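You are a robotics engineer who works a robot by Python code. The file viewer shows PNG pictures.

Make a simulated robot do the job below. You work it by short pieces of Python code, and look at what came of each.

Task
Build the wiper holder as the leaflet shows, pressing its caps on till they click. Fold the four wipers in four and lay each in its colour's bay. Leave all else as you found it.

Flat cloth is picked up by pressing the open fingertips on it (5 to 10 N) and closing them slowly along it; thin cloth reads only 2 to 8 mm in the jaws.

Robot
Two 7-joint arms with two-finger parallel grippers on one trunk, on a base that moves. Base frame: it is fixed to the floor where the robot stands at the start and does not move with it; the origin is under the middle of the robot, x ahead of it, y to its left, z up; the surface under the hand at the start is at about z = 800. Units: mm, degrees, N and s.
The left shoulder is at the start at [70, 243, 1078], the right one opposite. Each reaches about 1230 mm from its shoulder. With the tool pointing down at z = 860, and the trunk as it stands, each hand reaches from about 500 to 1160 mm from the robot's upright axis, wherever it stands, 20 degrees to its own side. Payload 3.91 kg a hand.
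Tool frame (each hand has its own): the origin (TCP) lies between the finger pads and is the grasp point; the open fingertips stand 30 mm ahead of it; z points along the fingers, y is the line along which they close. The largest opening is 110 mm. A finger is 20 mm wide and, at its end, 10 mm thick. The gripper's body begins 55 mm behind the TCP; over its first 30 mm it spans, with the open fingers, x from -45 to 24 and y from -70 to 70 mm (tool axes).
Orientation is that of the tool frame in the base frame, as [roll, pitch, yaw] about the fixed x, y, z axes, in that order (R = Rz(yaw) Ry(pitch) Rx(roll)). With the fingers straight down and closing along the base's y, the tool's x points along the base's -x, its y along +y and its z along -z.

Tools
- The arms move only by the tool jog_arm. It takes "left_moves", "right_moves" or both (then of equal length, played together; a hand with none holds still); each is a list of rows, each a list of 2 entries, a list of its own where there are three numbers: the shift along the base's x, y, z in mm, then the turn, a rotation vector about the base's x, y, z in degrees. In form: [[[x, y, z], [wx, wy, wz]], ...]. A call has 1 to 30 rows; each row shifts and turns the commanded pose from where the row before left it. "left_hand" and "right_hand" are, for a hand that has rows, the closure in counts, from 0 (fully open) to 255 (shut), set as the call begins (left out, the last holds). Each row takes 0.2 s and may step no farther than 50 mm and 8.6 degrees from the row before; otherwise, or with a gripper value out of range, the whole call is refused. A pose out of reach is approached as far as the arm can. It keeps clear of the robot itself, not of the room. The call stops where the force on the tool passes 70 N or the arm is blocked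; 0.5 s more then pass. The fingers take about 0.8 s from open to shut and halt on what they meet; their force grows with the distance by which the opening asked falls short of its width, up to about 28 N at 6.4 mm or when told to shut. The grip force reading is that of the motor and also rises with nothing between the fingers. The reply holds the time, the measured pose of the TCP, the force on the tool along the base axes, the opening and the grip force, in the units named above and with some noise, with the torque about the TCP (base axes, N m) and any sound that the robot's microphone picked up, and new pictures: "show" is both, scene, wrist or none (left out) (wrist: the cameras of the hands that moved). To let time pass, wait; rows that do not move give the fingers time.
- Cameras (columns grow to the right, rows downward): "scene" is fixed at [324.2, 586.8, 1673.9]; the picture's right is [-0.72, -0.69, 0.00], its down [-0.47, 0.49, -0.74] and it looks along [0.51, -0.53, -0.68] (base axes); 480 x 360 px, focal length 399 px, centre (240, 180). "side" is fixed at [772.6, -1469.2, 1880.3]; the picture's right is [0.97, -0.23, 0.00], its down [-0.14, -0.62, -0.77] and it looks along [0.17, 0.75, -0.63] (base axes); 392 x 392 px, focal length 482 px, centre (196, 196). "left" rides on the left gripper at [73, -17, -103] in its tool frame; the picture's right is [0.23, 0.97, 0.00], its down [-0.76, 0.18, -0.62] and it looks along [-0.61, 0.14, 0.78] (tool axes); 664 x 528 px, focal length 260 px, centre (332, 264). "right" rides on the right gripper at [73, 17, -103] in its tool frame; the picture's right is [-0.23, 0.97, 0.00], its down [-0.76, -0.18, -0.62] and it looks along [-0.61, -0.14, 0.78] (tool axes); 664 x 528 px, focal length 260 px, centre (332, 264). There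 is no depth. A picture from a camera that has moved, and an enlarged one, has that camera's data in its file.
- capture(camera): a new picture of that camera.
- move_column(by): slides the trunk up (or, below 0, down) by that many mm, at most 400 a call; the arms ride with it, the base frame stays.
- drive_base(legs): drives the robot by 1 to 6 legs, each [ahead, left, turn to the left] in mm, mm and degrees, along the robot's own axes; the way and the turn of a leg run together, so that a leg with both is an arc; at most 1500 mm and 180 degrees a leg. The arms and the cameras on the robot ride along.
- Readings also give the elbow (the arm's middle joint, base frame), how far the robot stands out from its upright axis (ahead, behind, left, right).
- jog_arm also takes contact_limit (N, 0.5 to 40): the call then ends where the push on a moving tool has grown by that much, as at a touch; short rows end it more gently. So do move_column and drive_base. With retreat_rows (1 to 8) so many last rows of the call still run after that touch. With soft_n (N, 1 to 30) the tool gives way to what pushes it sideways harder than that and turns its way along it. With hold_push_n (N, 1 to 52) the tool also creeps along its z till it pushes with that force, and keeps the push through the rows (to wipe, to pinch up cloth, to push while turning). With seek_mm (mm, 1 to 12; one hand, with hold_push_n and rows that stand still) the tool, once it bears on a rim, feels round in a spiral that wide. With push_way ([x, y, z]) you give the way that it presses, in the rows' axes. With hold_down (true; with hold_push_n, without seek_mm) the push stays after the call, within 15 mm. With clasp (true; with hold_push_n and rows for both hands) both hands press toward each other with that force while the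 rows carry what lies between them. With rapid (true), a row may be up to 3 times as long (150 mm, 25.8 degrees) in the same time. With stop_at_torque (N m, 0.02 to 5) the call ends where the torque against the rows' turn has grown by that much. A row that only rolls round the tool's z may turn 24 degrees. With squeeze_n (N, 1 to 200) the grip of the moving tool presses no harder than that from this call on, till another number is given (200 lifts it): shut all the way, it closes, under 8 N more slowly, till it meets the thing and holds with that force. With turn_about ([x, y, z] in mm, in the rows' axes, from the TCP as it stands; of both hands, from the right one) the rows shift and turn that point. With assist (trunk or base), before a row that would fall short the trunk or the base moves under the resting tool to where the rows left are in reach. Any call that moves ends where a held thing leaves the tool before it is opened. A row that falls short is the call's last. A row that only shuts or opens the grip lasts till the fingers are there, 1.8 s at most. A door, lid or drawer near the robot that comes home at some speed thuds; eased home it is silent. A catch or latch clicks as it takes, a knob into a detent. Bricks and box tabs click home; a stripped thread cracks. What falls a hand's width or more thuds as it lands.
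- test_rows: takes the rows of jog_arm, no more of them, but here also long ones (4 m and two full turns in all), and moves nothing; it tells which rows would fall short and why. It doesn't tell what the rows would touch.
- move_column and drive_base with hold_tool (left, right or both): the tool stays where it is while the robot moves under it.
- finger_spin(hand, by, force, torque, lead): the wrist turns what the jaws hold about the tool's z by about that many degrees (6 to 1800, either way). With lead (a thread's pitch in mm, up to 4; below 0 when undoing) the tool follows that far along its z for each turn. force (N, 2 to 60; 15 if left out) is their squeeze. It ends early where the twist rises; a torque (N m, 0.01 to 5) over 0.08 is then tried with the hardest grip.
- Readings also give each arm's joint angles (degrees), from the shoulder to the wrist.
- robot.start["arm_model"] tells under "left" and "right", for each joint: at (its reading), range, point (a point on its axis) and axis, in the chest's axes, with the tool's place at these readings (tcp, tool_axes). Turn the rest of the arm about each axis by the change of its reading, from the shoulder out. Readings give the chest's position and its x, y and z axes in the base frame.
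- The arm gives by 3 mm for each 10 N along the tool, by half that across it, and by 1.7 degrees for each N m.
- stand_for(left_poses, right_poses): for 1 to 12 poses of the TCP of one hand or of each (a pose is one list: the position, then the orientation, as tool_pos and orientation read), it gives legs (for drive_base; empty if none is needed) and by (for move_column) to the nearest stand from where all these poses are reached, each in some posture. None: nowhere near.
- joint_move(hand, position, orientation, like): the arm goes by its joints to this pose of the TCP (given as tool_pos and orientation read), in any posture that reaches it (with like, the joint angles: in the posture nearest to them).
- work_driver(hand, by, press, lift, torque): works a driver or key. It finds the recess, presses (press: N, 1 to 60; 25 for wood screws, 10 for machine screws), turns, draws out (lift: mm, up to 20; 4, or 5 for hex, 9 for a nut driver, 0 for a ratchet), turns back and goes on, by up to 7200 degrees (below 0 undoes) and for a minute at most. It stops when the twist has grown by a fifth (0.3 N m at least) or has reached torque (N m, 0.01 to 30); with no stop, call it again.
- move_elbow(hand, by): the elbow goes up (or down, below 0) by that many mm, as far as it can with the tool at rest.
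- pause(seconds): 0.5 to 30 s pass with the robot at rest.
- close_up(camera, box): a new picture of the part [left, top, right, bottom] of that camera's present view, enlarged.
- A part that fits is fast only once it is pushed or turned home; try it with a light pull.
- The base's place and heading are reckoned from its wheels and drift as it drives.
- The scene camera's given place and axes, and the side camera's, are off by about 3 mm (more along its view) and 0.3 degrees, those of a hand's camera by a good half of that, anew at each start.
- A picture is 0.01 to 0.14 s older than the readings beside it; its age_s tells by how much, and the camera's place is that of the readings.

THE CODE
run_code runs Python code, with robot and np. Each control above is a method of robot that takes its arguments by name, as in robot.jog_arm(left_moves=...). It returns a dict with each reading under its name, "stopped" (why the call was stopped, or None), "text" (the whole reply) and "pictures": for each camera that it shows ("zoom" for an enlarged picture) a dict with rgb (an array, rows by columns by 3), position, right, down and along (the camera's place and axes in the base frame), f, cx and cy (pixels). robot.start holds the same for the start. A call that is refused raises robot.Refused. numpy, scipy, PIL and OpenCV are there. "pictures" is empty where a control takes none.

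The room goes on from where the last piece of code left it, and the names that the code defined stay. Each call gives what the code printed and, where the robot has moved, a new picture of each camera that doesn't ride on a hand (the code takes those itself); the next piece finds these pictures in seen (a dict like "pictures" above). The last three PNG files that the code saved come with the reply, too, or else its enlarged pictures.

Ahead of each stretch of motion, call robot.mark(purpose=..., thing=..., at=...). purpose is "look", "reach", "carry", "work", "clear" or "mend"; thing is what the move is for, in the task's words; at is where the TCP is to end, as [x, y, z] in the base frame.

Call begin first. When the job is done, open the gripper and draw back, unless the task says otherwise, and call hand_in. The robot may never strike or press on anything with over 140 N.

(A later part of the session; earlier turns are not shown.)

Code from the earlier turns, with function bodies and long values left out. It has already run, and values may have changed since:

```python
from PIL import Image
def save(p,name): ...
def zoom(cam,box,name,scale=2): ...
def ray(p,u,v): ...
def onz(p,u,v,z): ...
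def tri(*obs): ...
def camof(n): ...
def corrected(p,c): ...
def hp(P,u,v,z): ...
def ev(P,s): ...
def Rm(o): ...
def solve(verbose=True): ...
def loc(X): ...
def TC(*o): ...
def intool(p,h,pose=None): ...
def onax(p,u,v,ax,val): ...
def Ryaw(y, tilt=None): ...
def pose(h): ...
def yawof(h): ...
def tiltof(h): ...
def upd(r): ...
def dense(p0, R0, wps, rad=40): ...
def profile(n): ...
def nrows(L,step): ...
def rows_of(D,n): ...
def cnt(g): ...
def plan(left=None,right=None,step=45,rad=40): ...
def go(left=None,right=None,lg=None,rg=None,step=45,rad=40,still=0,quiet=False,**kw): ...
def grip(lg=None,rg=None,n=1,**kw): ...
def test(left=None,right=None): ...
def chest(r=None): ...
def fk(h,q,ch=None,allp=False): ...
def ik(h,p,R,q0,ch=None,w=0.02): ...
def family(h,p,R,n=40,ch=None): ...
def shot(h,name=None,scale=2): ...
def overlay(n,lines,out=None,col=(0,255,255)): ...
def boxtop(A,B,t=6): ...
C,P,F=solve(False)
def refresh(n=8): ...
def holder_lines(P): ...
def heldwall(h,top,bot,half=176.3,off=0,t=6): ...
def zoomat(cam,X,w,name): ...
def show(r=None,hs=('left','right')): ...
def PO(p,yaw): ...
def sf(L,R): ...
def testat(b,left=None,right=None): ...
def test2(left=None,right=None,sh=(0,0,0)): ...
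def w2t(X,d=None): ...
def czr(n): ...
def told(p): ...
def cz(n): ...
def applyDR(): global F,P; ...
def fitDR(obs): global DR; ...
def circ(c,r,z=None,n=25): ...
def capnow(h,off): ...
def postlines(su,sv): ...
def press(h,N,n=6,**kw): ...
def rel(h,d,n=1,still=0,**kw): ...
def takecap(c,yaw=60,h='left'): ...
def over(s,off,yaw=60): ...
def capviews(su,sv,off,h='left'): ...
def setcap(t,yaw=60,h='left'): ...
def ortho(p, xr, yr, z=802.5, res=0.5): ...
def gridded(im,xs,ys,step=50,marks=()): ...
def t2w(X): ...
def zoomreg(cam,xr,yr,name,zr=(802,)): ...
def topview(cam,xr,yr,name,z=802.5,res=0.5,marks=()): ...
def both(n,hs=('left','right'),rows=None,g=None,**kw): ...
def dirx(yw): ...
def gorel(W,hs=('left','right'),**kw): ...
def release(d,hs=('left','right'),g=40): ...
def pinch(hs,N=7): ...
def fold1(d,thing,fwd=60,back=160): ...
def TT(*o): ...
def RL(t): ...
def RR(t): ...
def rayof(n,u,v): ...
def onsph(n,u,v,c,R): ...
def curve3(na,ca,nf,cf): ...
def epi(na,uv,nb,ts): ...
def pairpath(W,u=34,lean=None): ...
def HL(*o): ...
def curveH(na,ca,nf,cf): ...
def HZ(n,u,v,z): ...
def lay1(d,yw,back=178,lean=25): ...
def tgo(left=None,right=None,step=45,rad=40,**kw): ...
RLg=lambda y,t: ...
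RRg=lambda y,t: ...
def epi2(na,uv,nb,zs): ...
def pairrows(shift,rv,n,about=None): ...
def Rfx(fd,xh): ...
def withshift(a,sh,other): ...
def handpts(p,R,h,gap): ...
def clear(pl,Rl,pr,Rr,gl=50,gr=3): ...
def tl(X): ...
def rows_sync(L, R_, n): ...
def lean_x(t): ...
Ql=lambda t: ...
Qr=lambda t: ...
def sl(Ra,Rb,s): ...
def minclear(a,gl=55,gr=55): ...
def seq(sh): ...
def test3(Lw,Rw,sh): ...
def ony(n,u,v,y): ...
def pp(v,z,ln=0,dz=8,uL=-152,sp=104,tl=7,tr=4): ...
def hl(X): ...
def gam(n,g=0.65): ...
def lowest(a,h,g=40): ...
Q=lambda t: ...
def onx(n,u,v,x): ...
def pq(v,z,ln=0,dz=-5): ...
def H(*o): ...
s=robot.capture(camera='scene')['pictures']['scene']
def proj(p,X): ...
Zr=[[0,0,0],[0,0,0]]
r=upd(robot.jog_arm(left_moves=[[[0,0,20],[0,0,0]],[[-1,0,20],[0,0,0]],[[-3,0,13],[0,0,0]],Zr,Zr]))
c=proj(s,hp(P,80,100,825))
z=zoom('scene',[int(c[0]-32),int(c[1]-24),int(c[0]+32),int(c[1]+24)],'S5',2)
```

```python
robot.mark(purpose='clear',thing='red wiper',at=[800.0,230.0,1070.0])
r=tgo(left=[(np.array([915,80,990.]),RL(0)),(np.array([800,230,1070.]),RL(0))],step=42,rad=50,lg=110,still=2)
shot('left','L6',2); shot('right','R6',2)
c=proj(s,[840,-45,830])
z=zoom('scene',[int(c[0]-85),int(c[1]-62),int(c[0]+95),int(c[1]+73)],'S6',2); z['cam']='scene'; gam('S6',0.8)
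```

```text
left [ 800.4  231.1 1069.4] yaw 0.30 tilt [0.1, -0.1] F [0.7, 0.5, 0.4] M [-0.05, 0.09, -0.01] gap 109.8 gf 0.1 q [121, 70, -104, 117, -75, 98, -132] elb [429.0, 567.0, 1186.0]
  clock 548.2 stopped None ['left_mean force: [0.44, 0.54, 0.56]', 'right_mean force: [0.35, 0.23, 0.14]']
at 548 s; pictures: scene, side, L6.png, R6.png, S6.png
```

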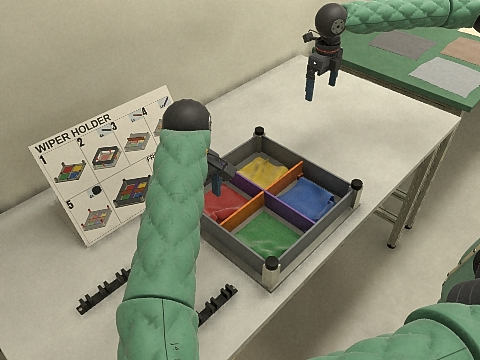

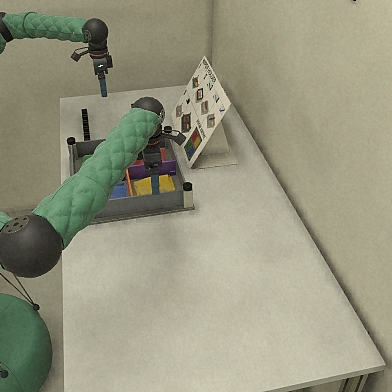

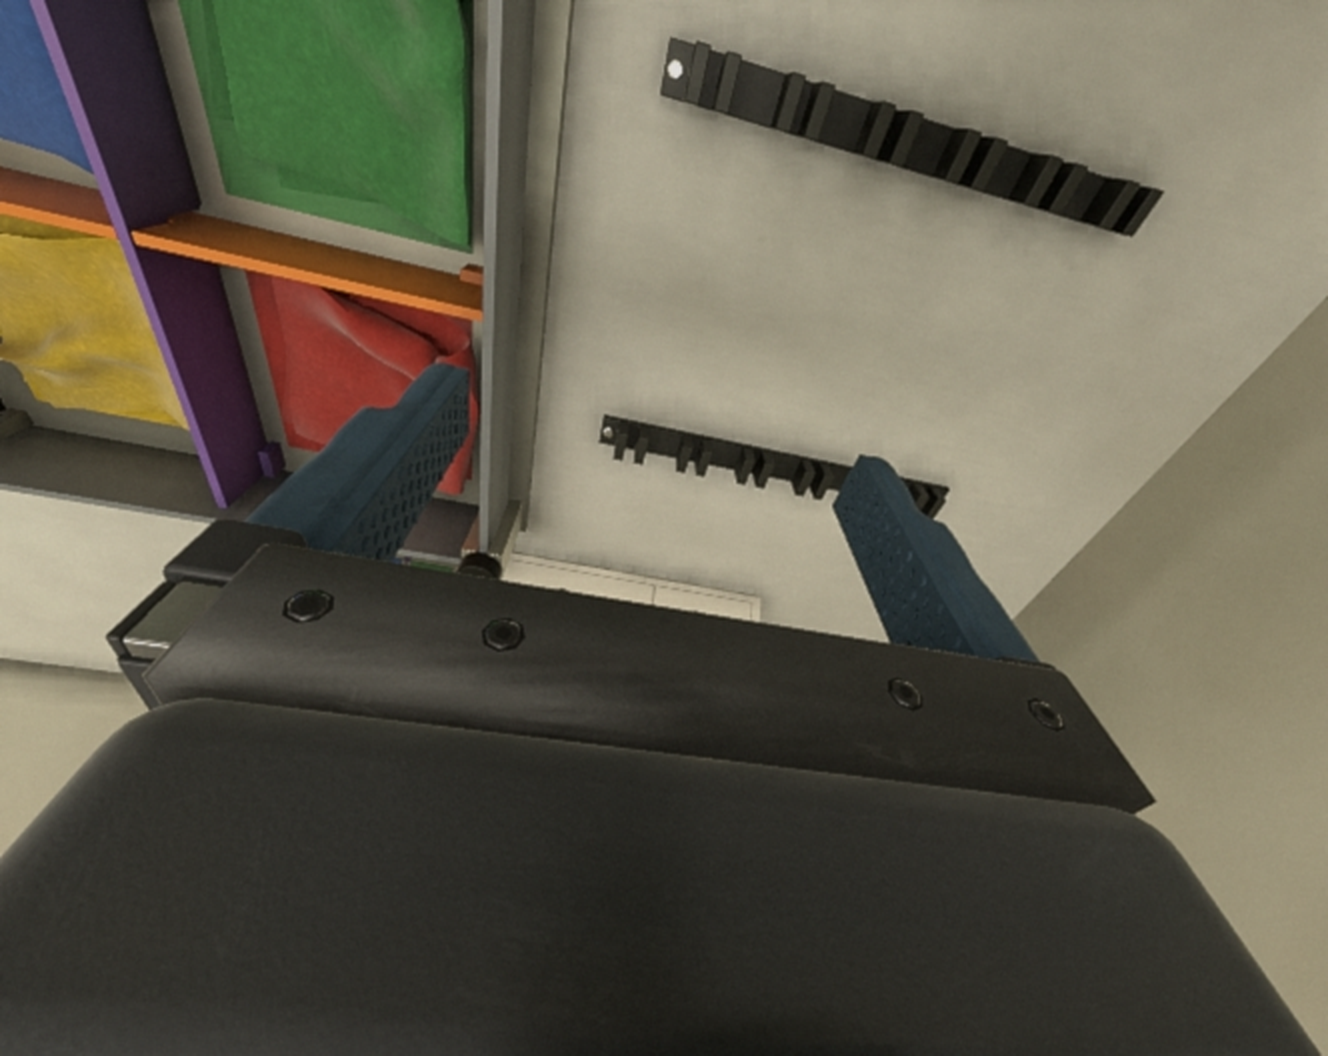

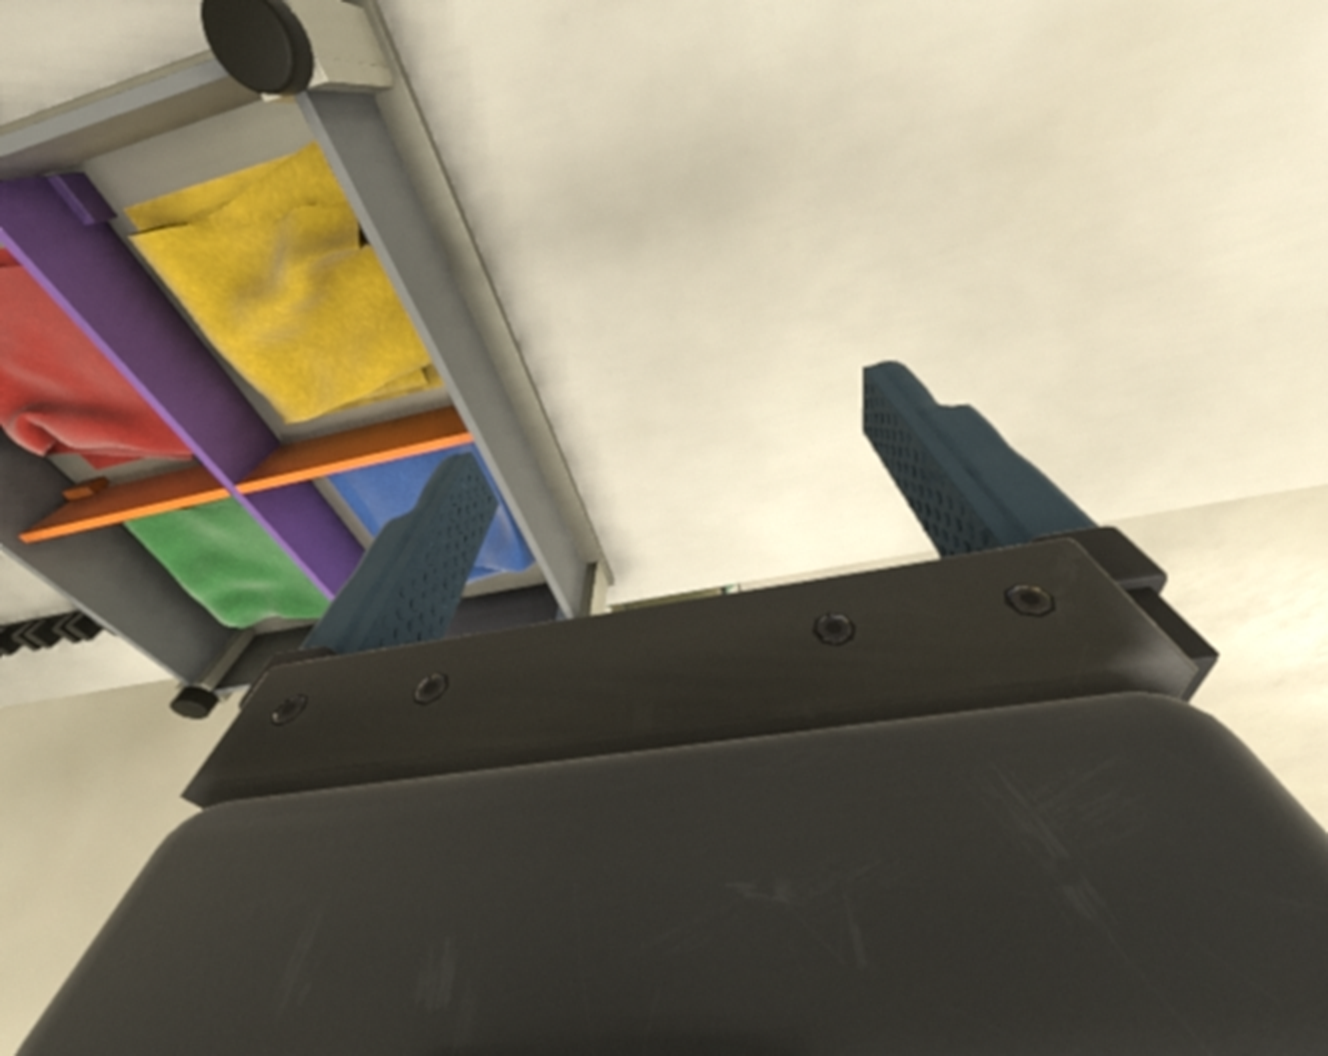

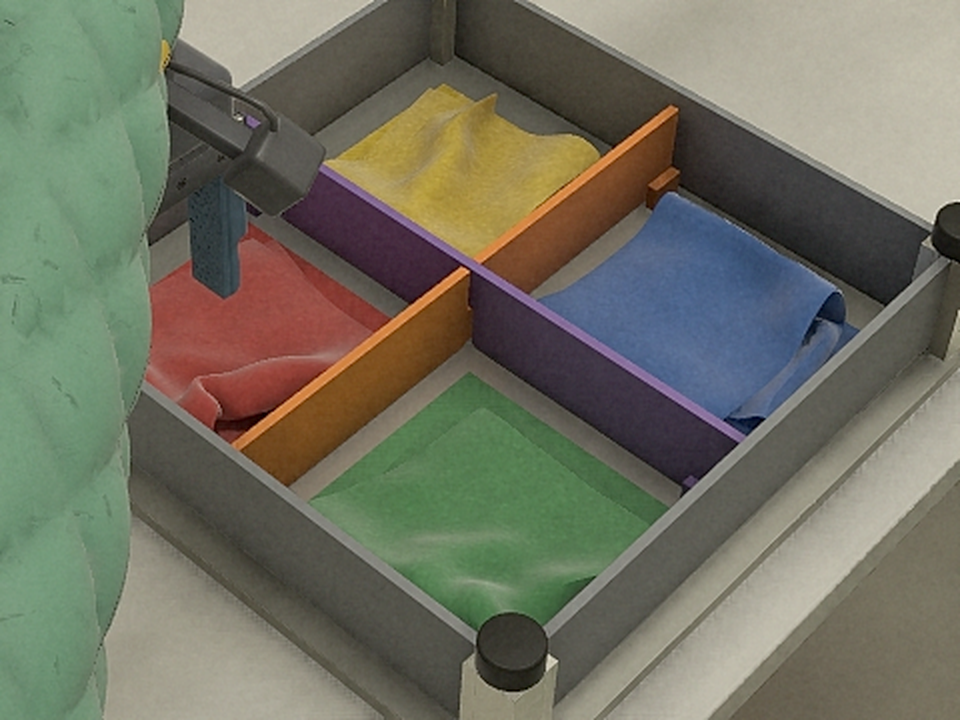

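```python
c=proj(s,hp(P,-95,-95,825)); print(c)
z=zoom('scene',[int(c[0]-40),int(c[1]-30),int(c[0]+40),int(c[1]+30)],'S7',2); z['cam']='scene'; gam('S7',0.65)
sd=robot.capture(camera='side')['pictures']['side']; c=proj(sd,hp(P,0,-60,830)); print(c)
z=zoom('side',[int(c[0]-66),int(c[1]-66),int(c[0]+66),int(c[1]+66)],'D7',3); z['cam']='side'; gam('D7',0.7)
z=zoom('right',[150,200,290,320],'R7',2); z['cam']='right'; gam('R7',0.8)
```

```text
[306.6 203.8]
[127.6 185.1]
at 548 s; pictures: S7.png, D7.png, R7.png
```

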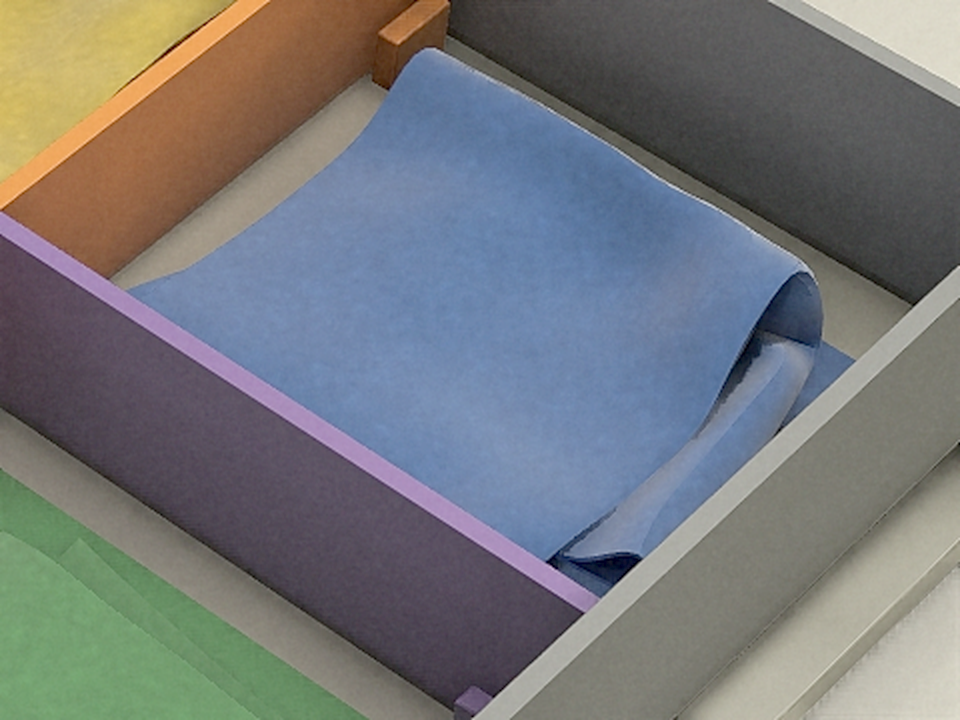

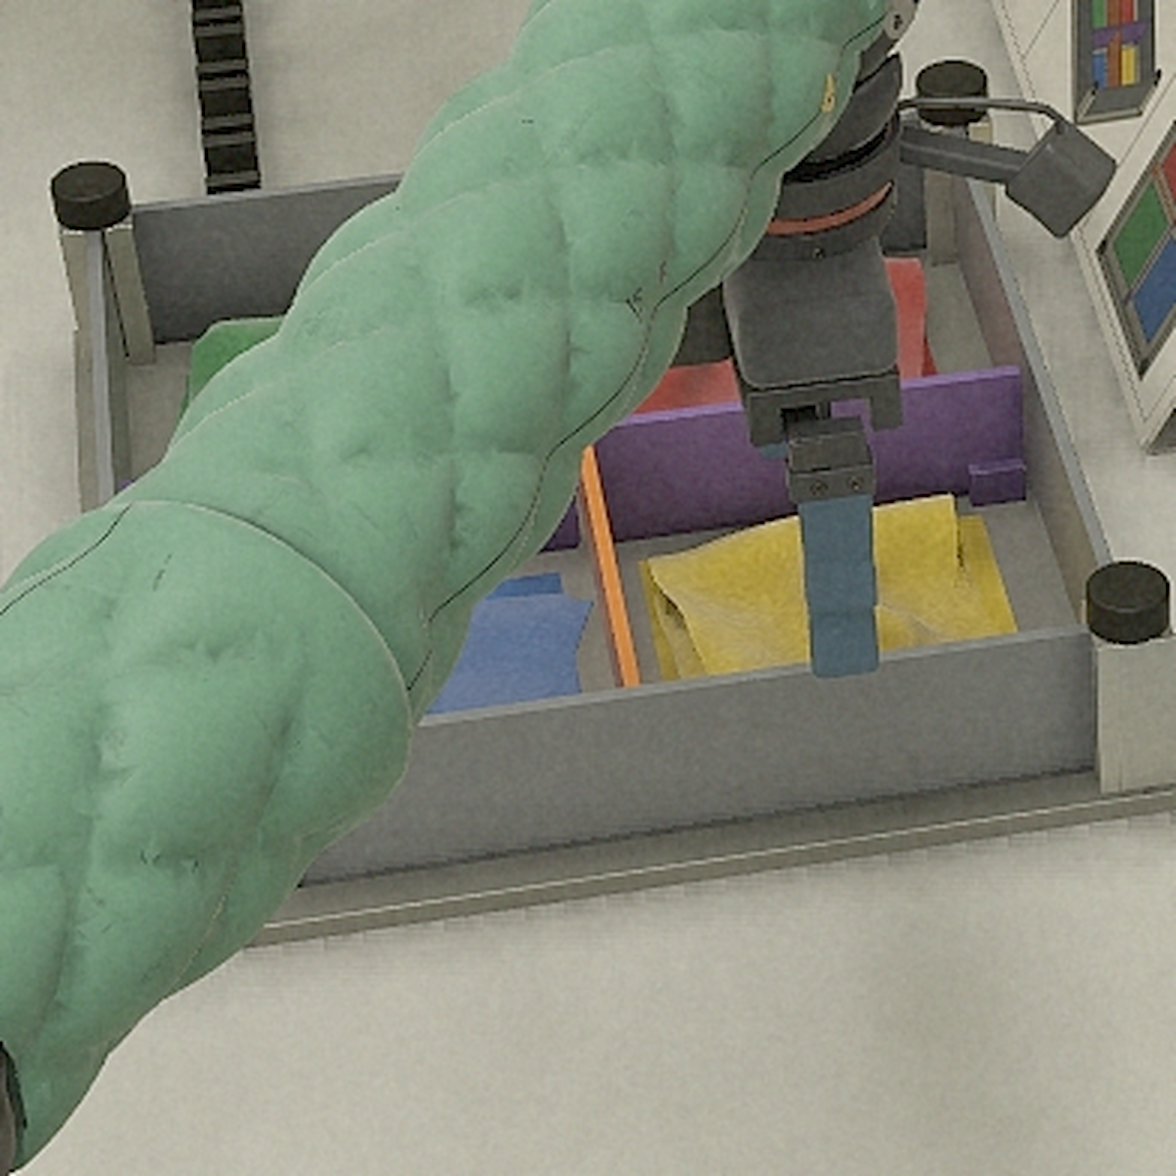

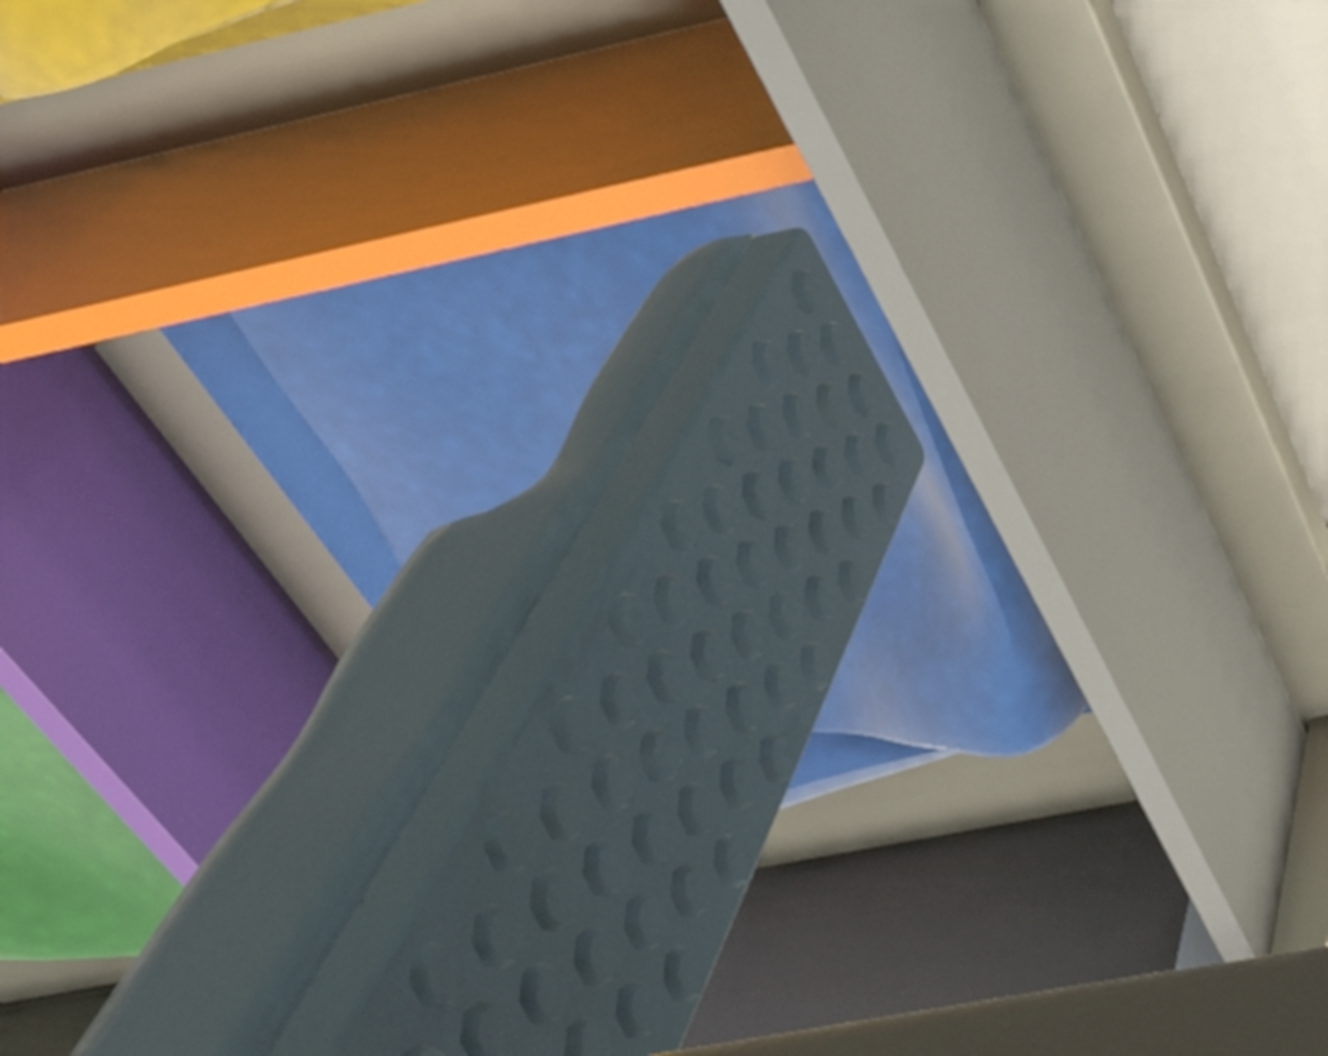

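```python
for nm,o in dict(roll=[('S7',800,268),('R7',1000,753)]).items():
    X,e=TC(*o); print(nm,hl(X),e)
Image.fromarray(robot.start['pictures']['side']['rgb']).resize((784,784),Image.LANCZOS).save('side0.png') if 'pictures' in robot.start and 'side' in robot.start['pictures'] else print('no start pic')
A=Image.fromarray(robot.start['pictures']['scene']['rgb']); B=Image.fromarray(robot.capture(camera='scene')['pictures']['scene']['rgb'])
W=Image.new('RGB',(960,360)); W.paste(A,(0,0)); W.paste(B,(480,0)); W.resize((1680,630),Image.LANCZOS).save('cmp.png')
z=zoom('side',[160,50,250,180],'D8',2)
```

```text
roll [-138. -144.  842.] [1.7, 1.7]
at 548 s; pictures: side0.png, cmp.png, D8.png
```

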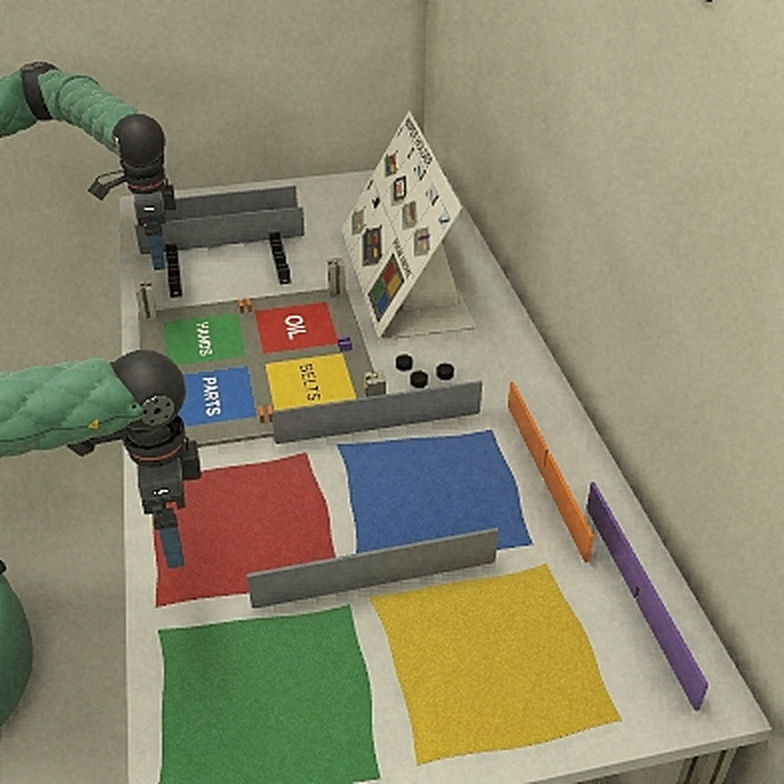

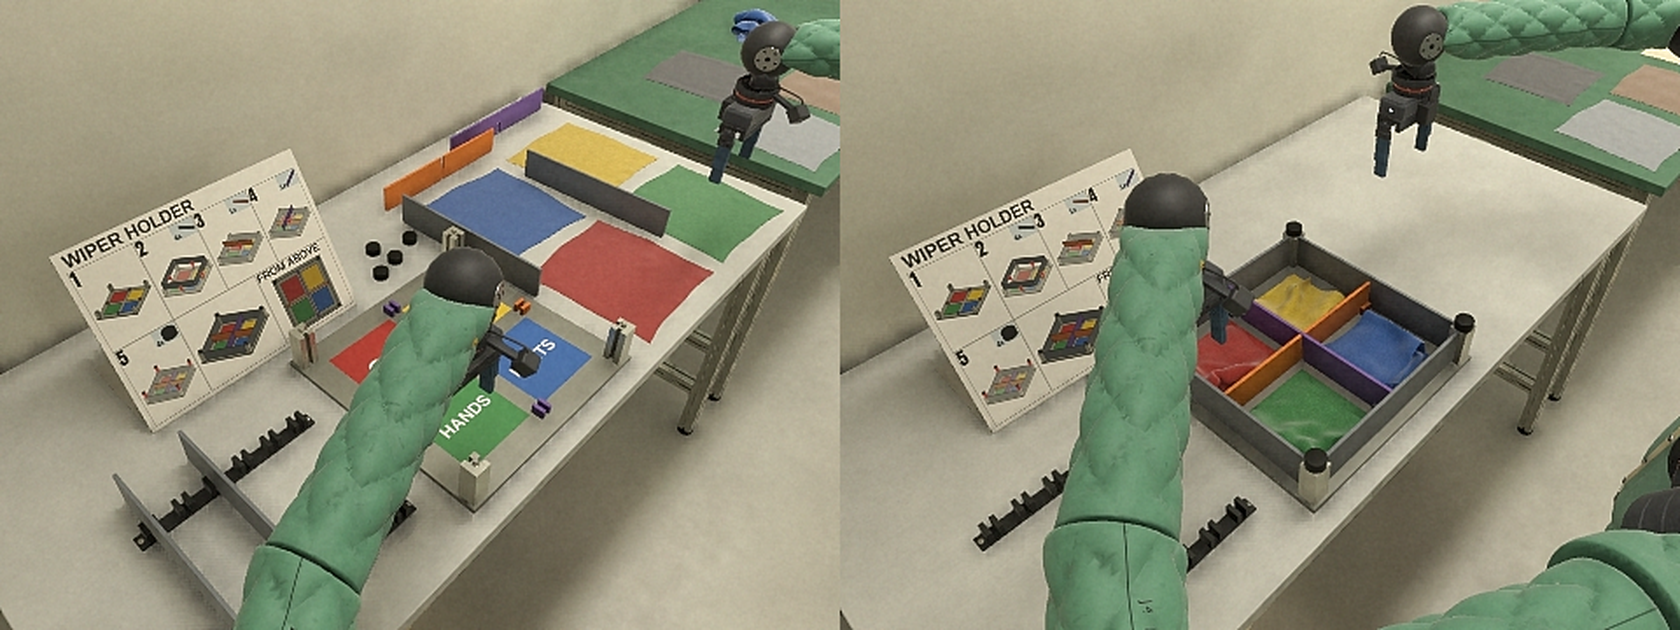

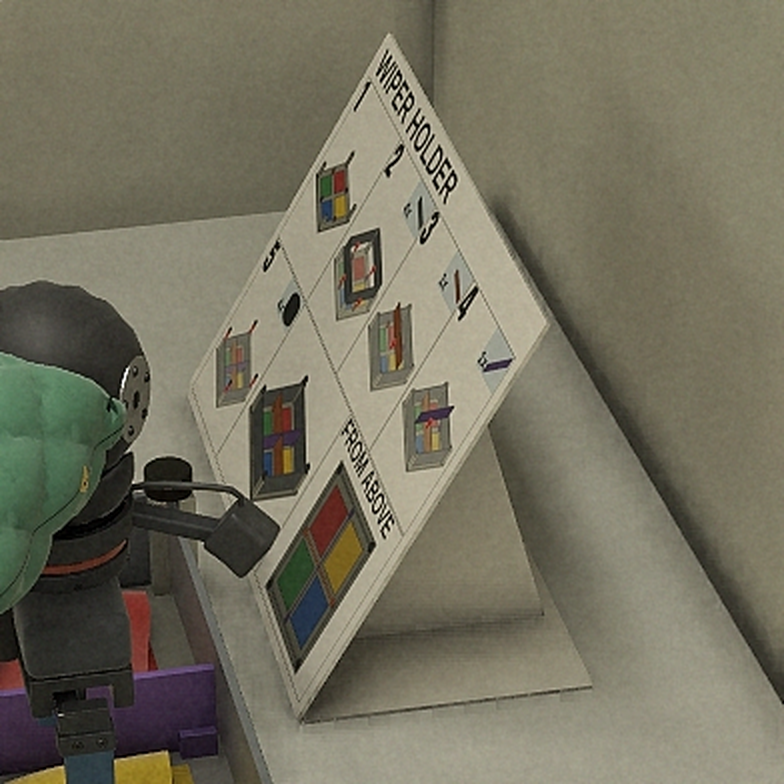

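Request:
hand_in()

```text
Handed in.
```

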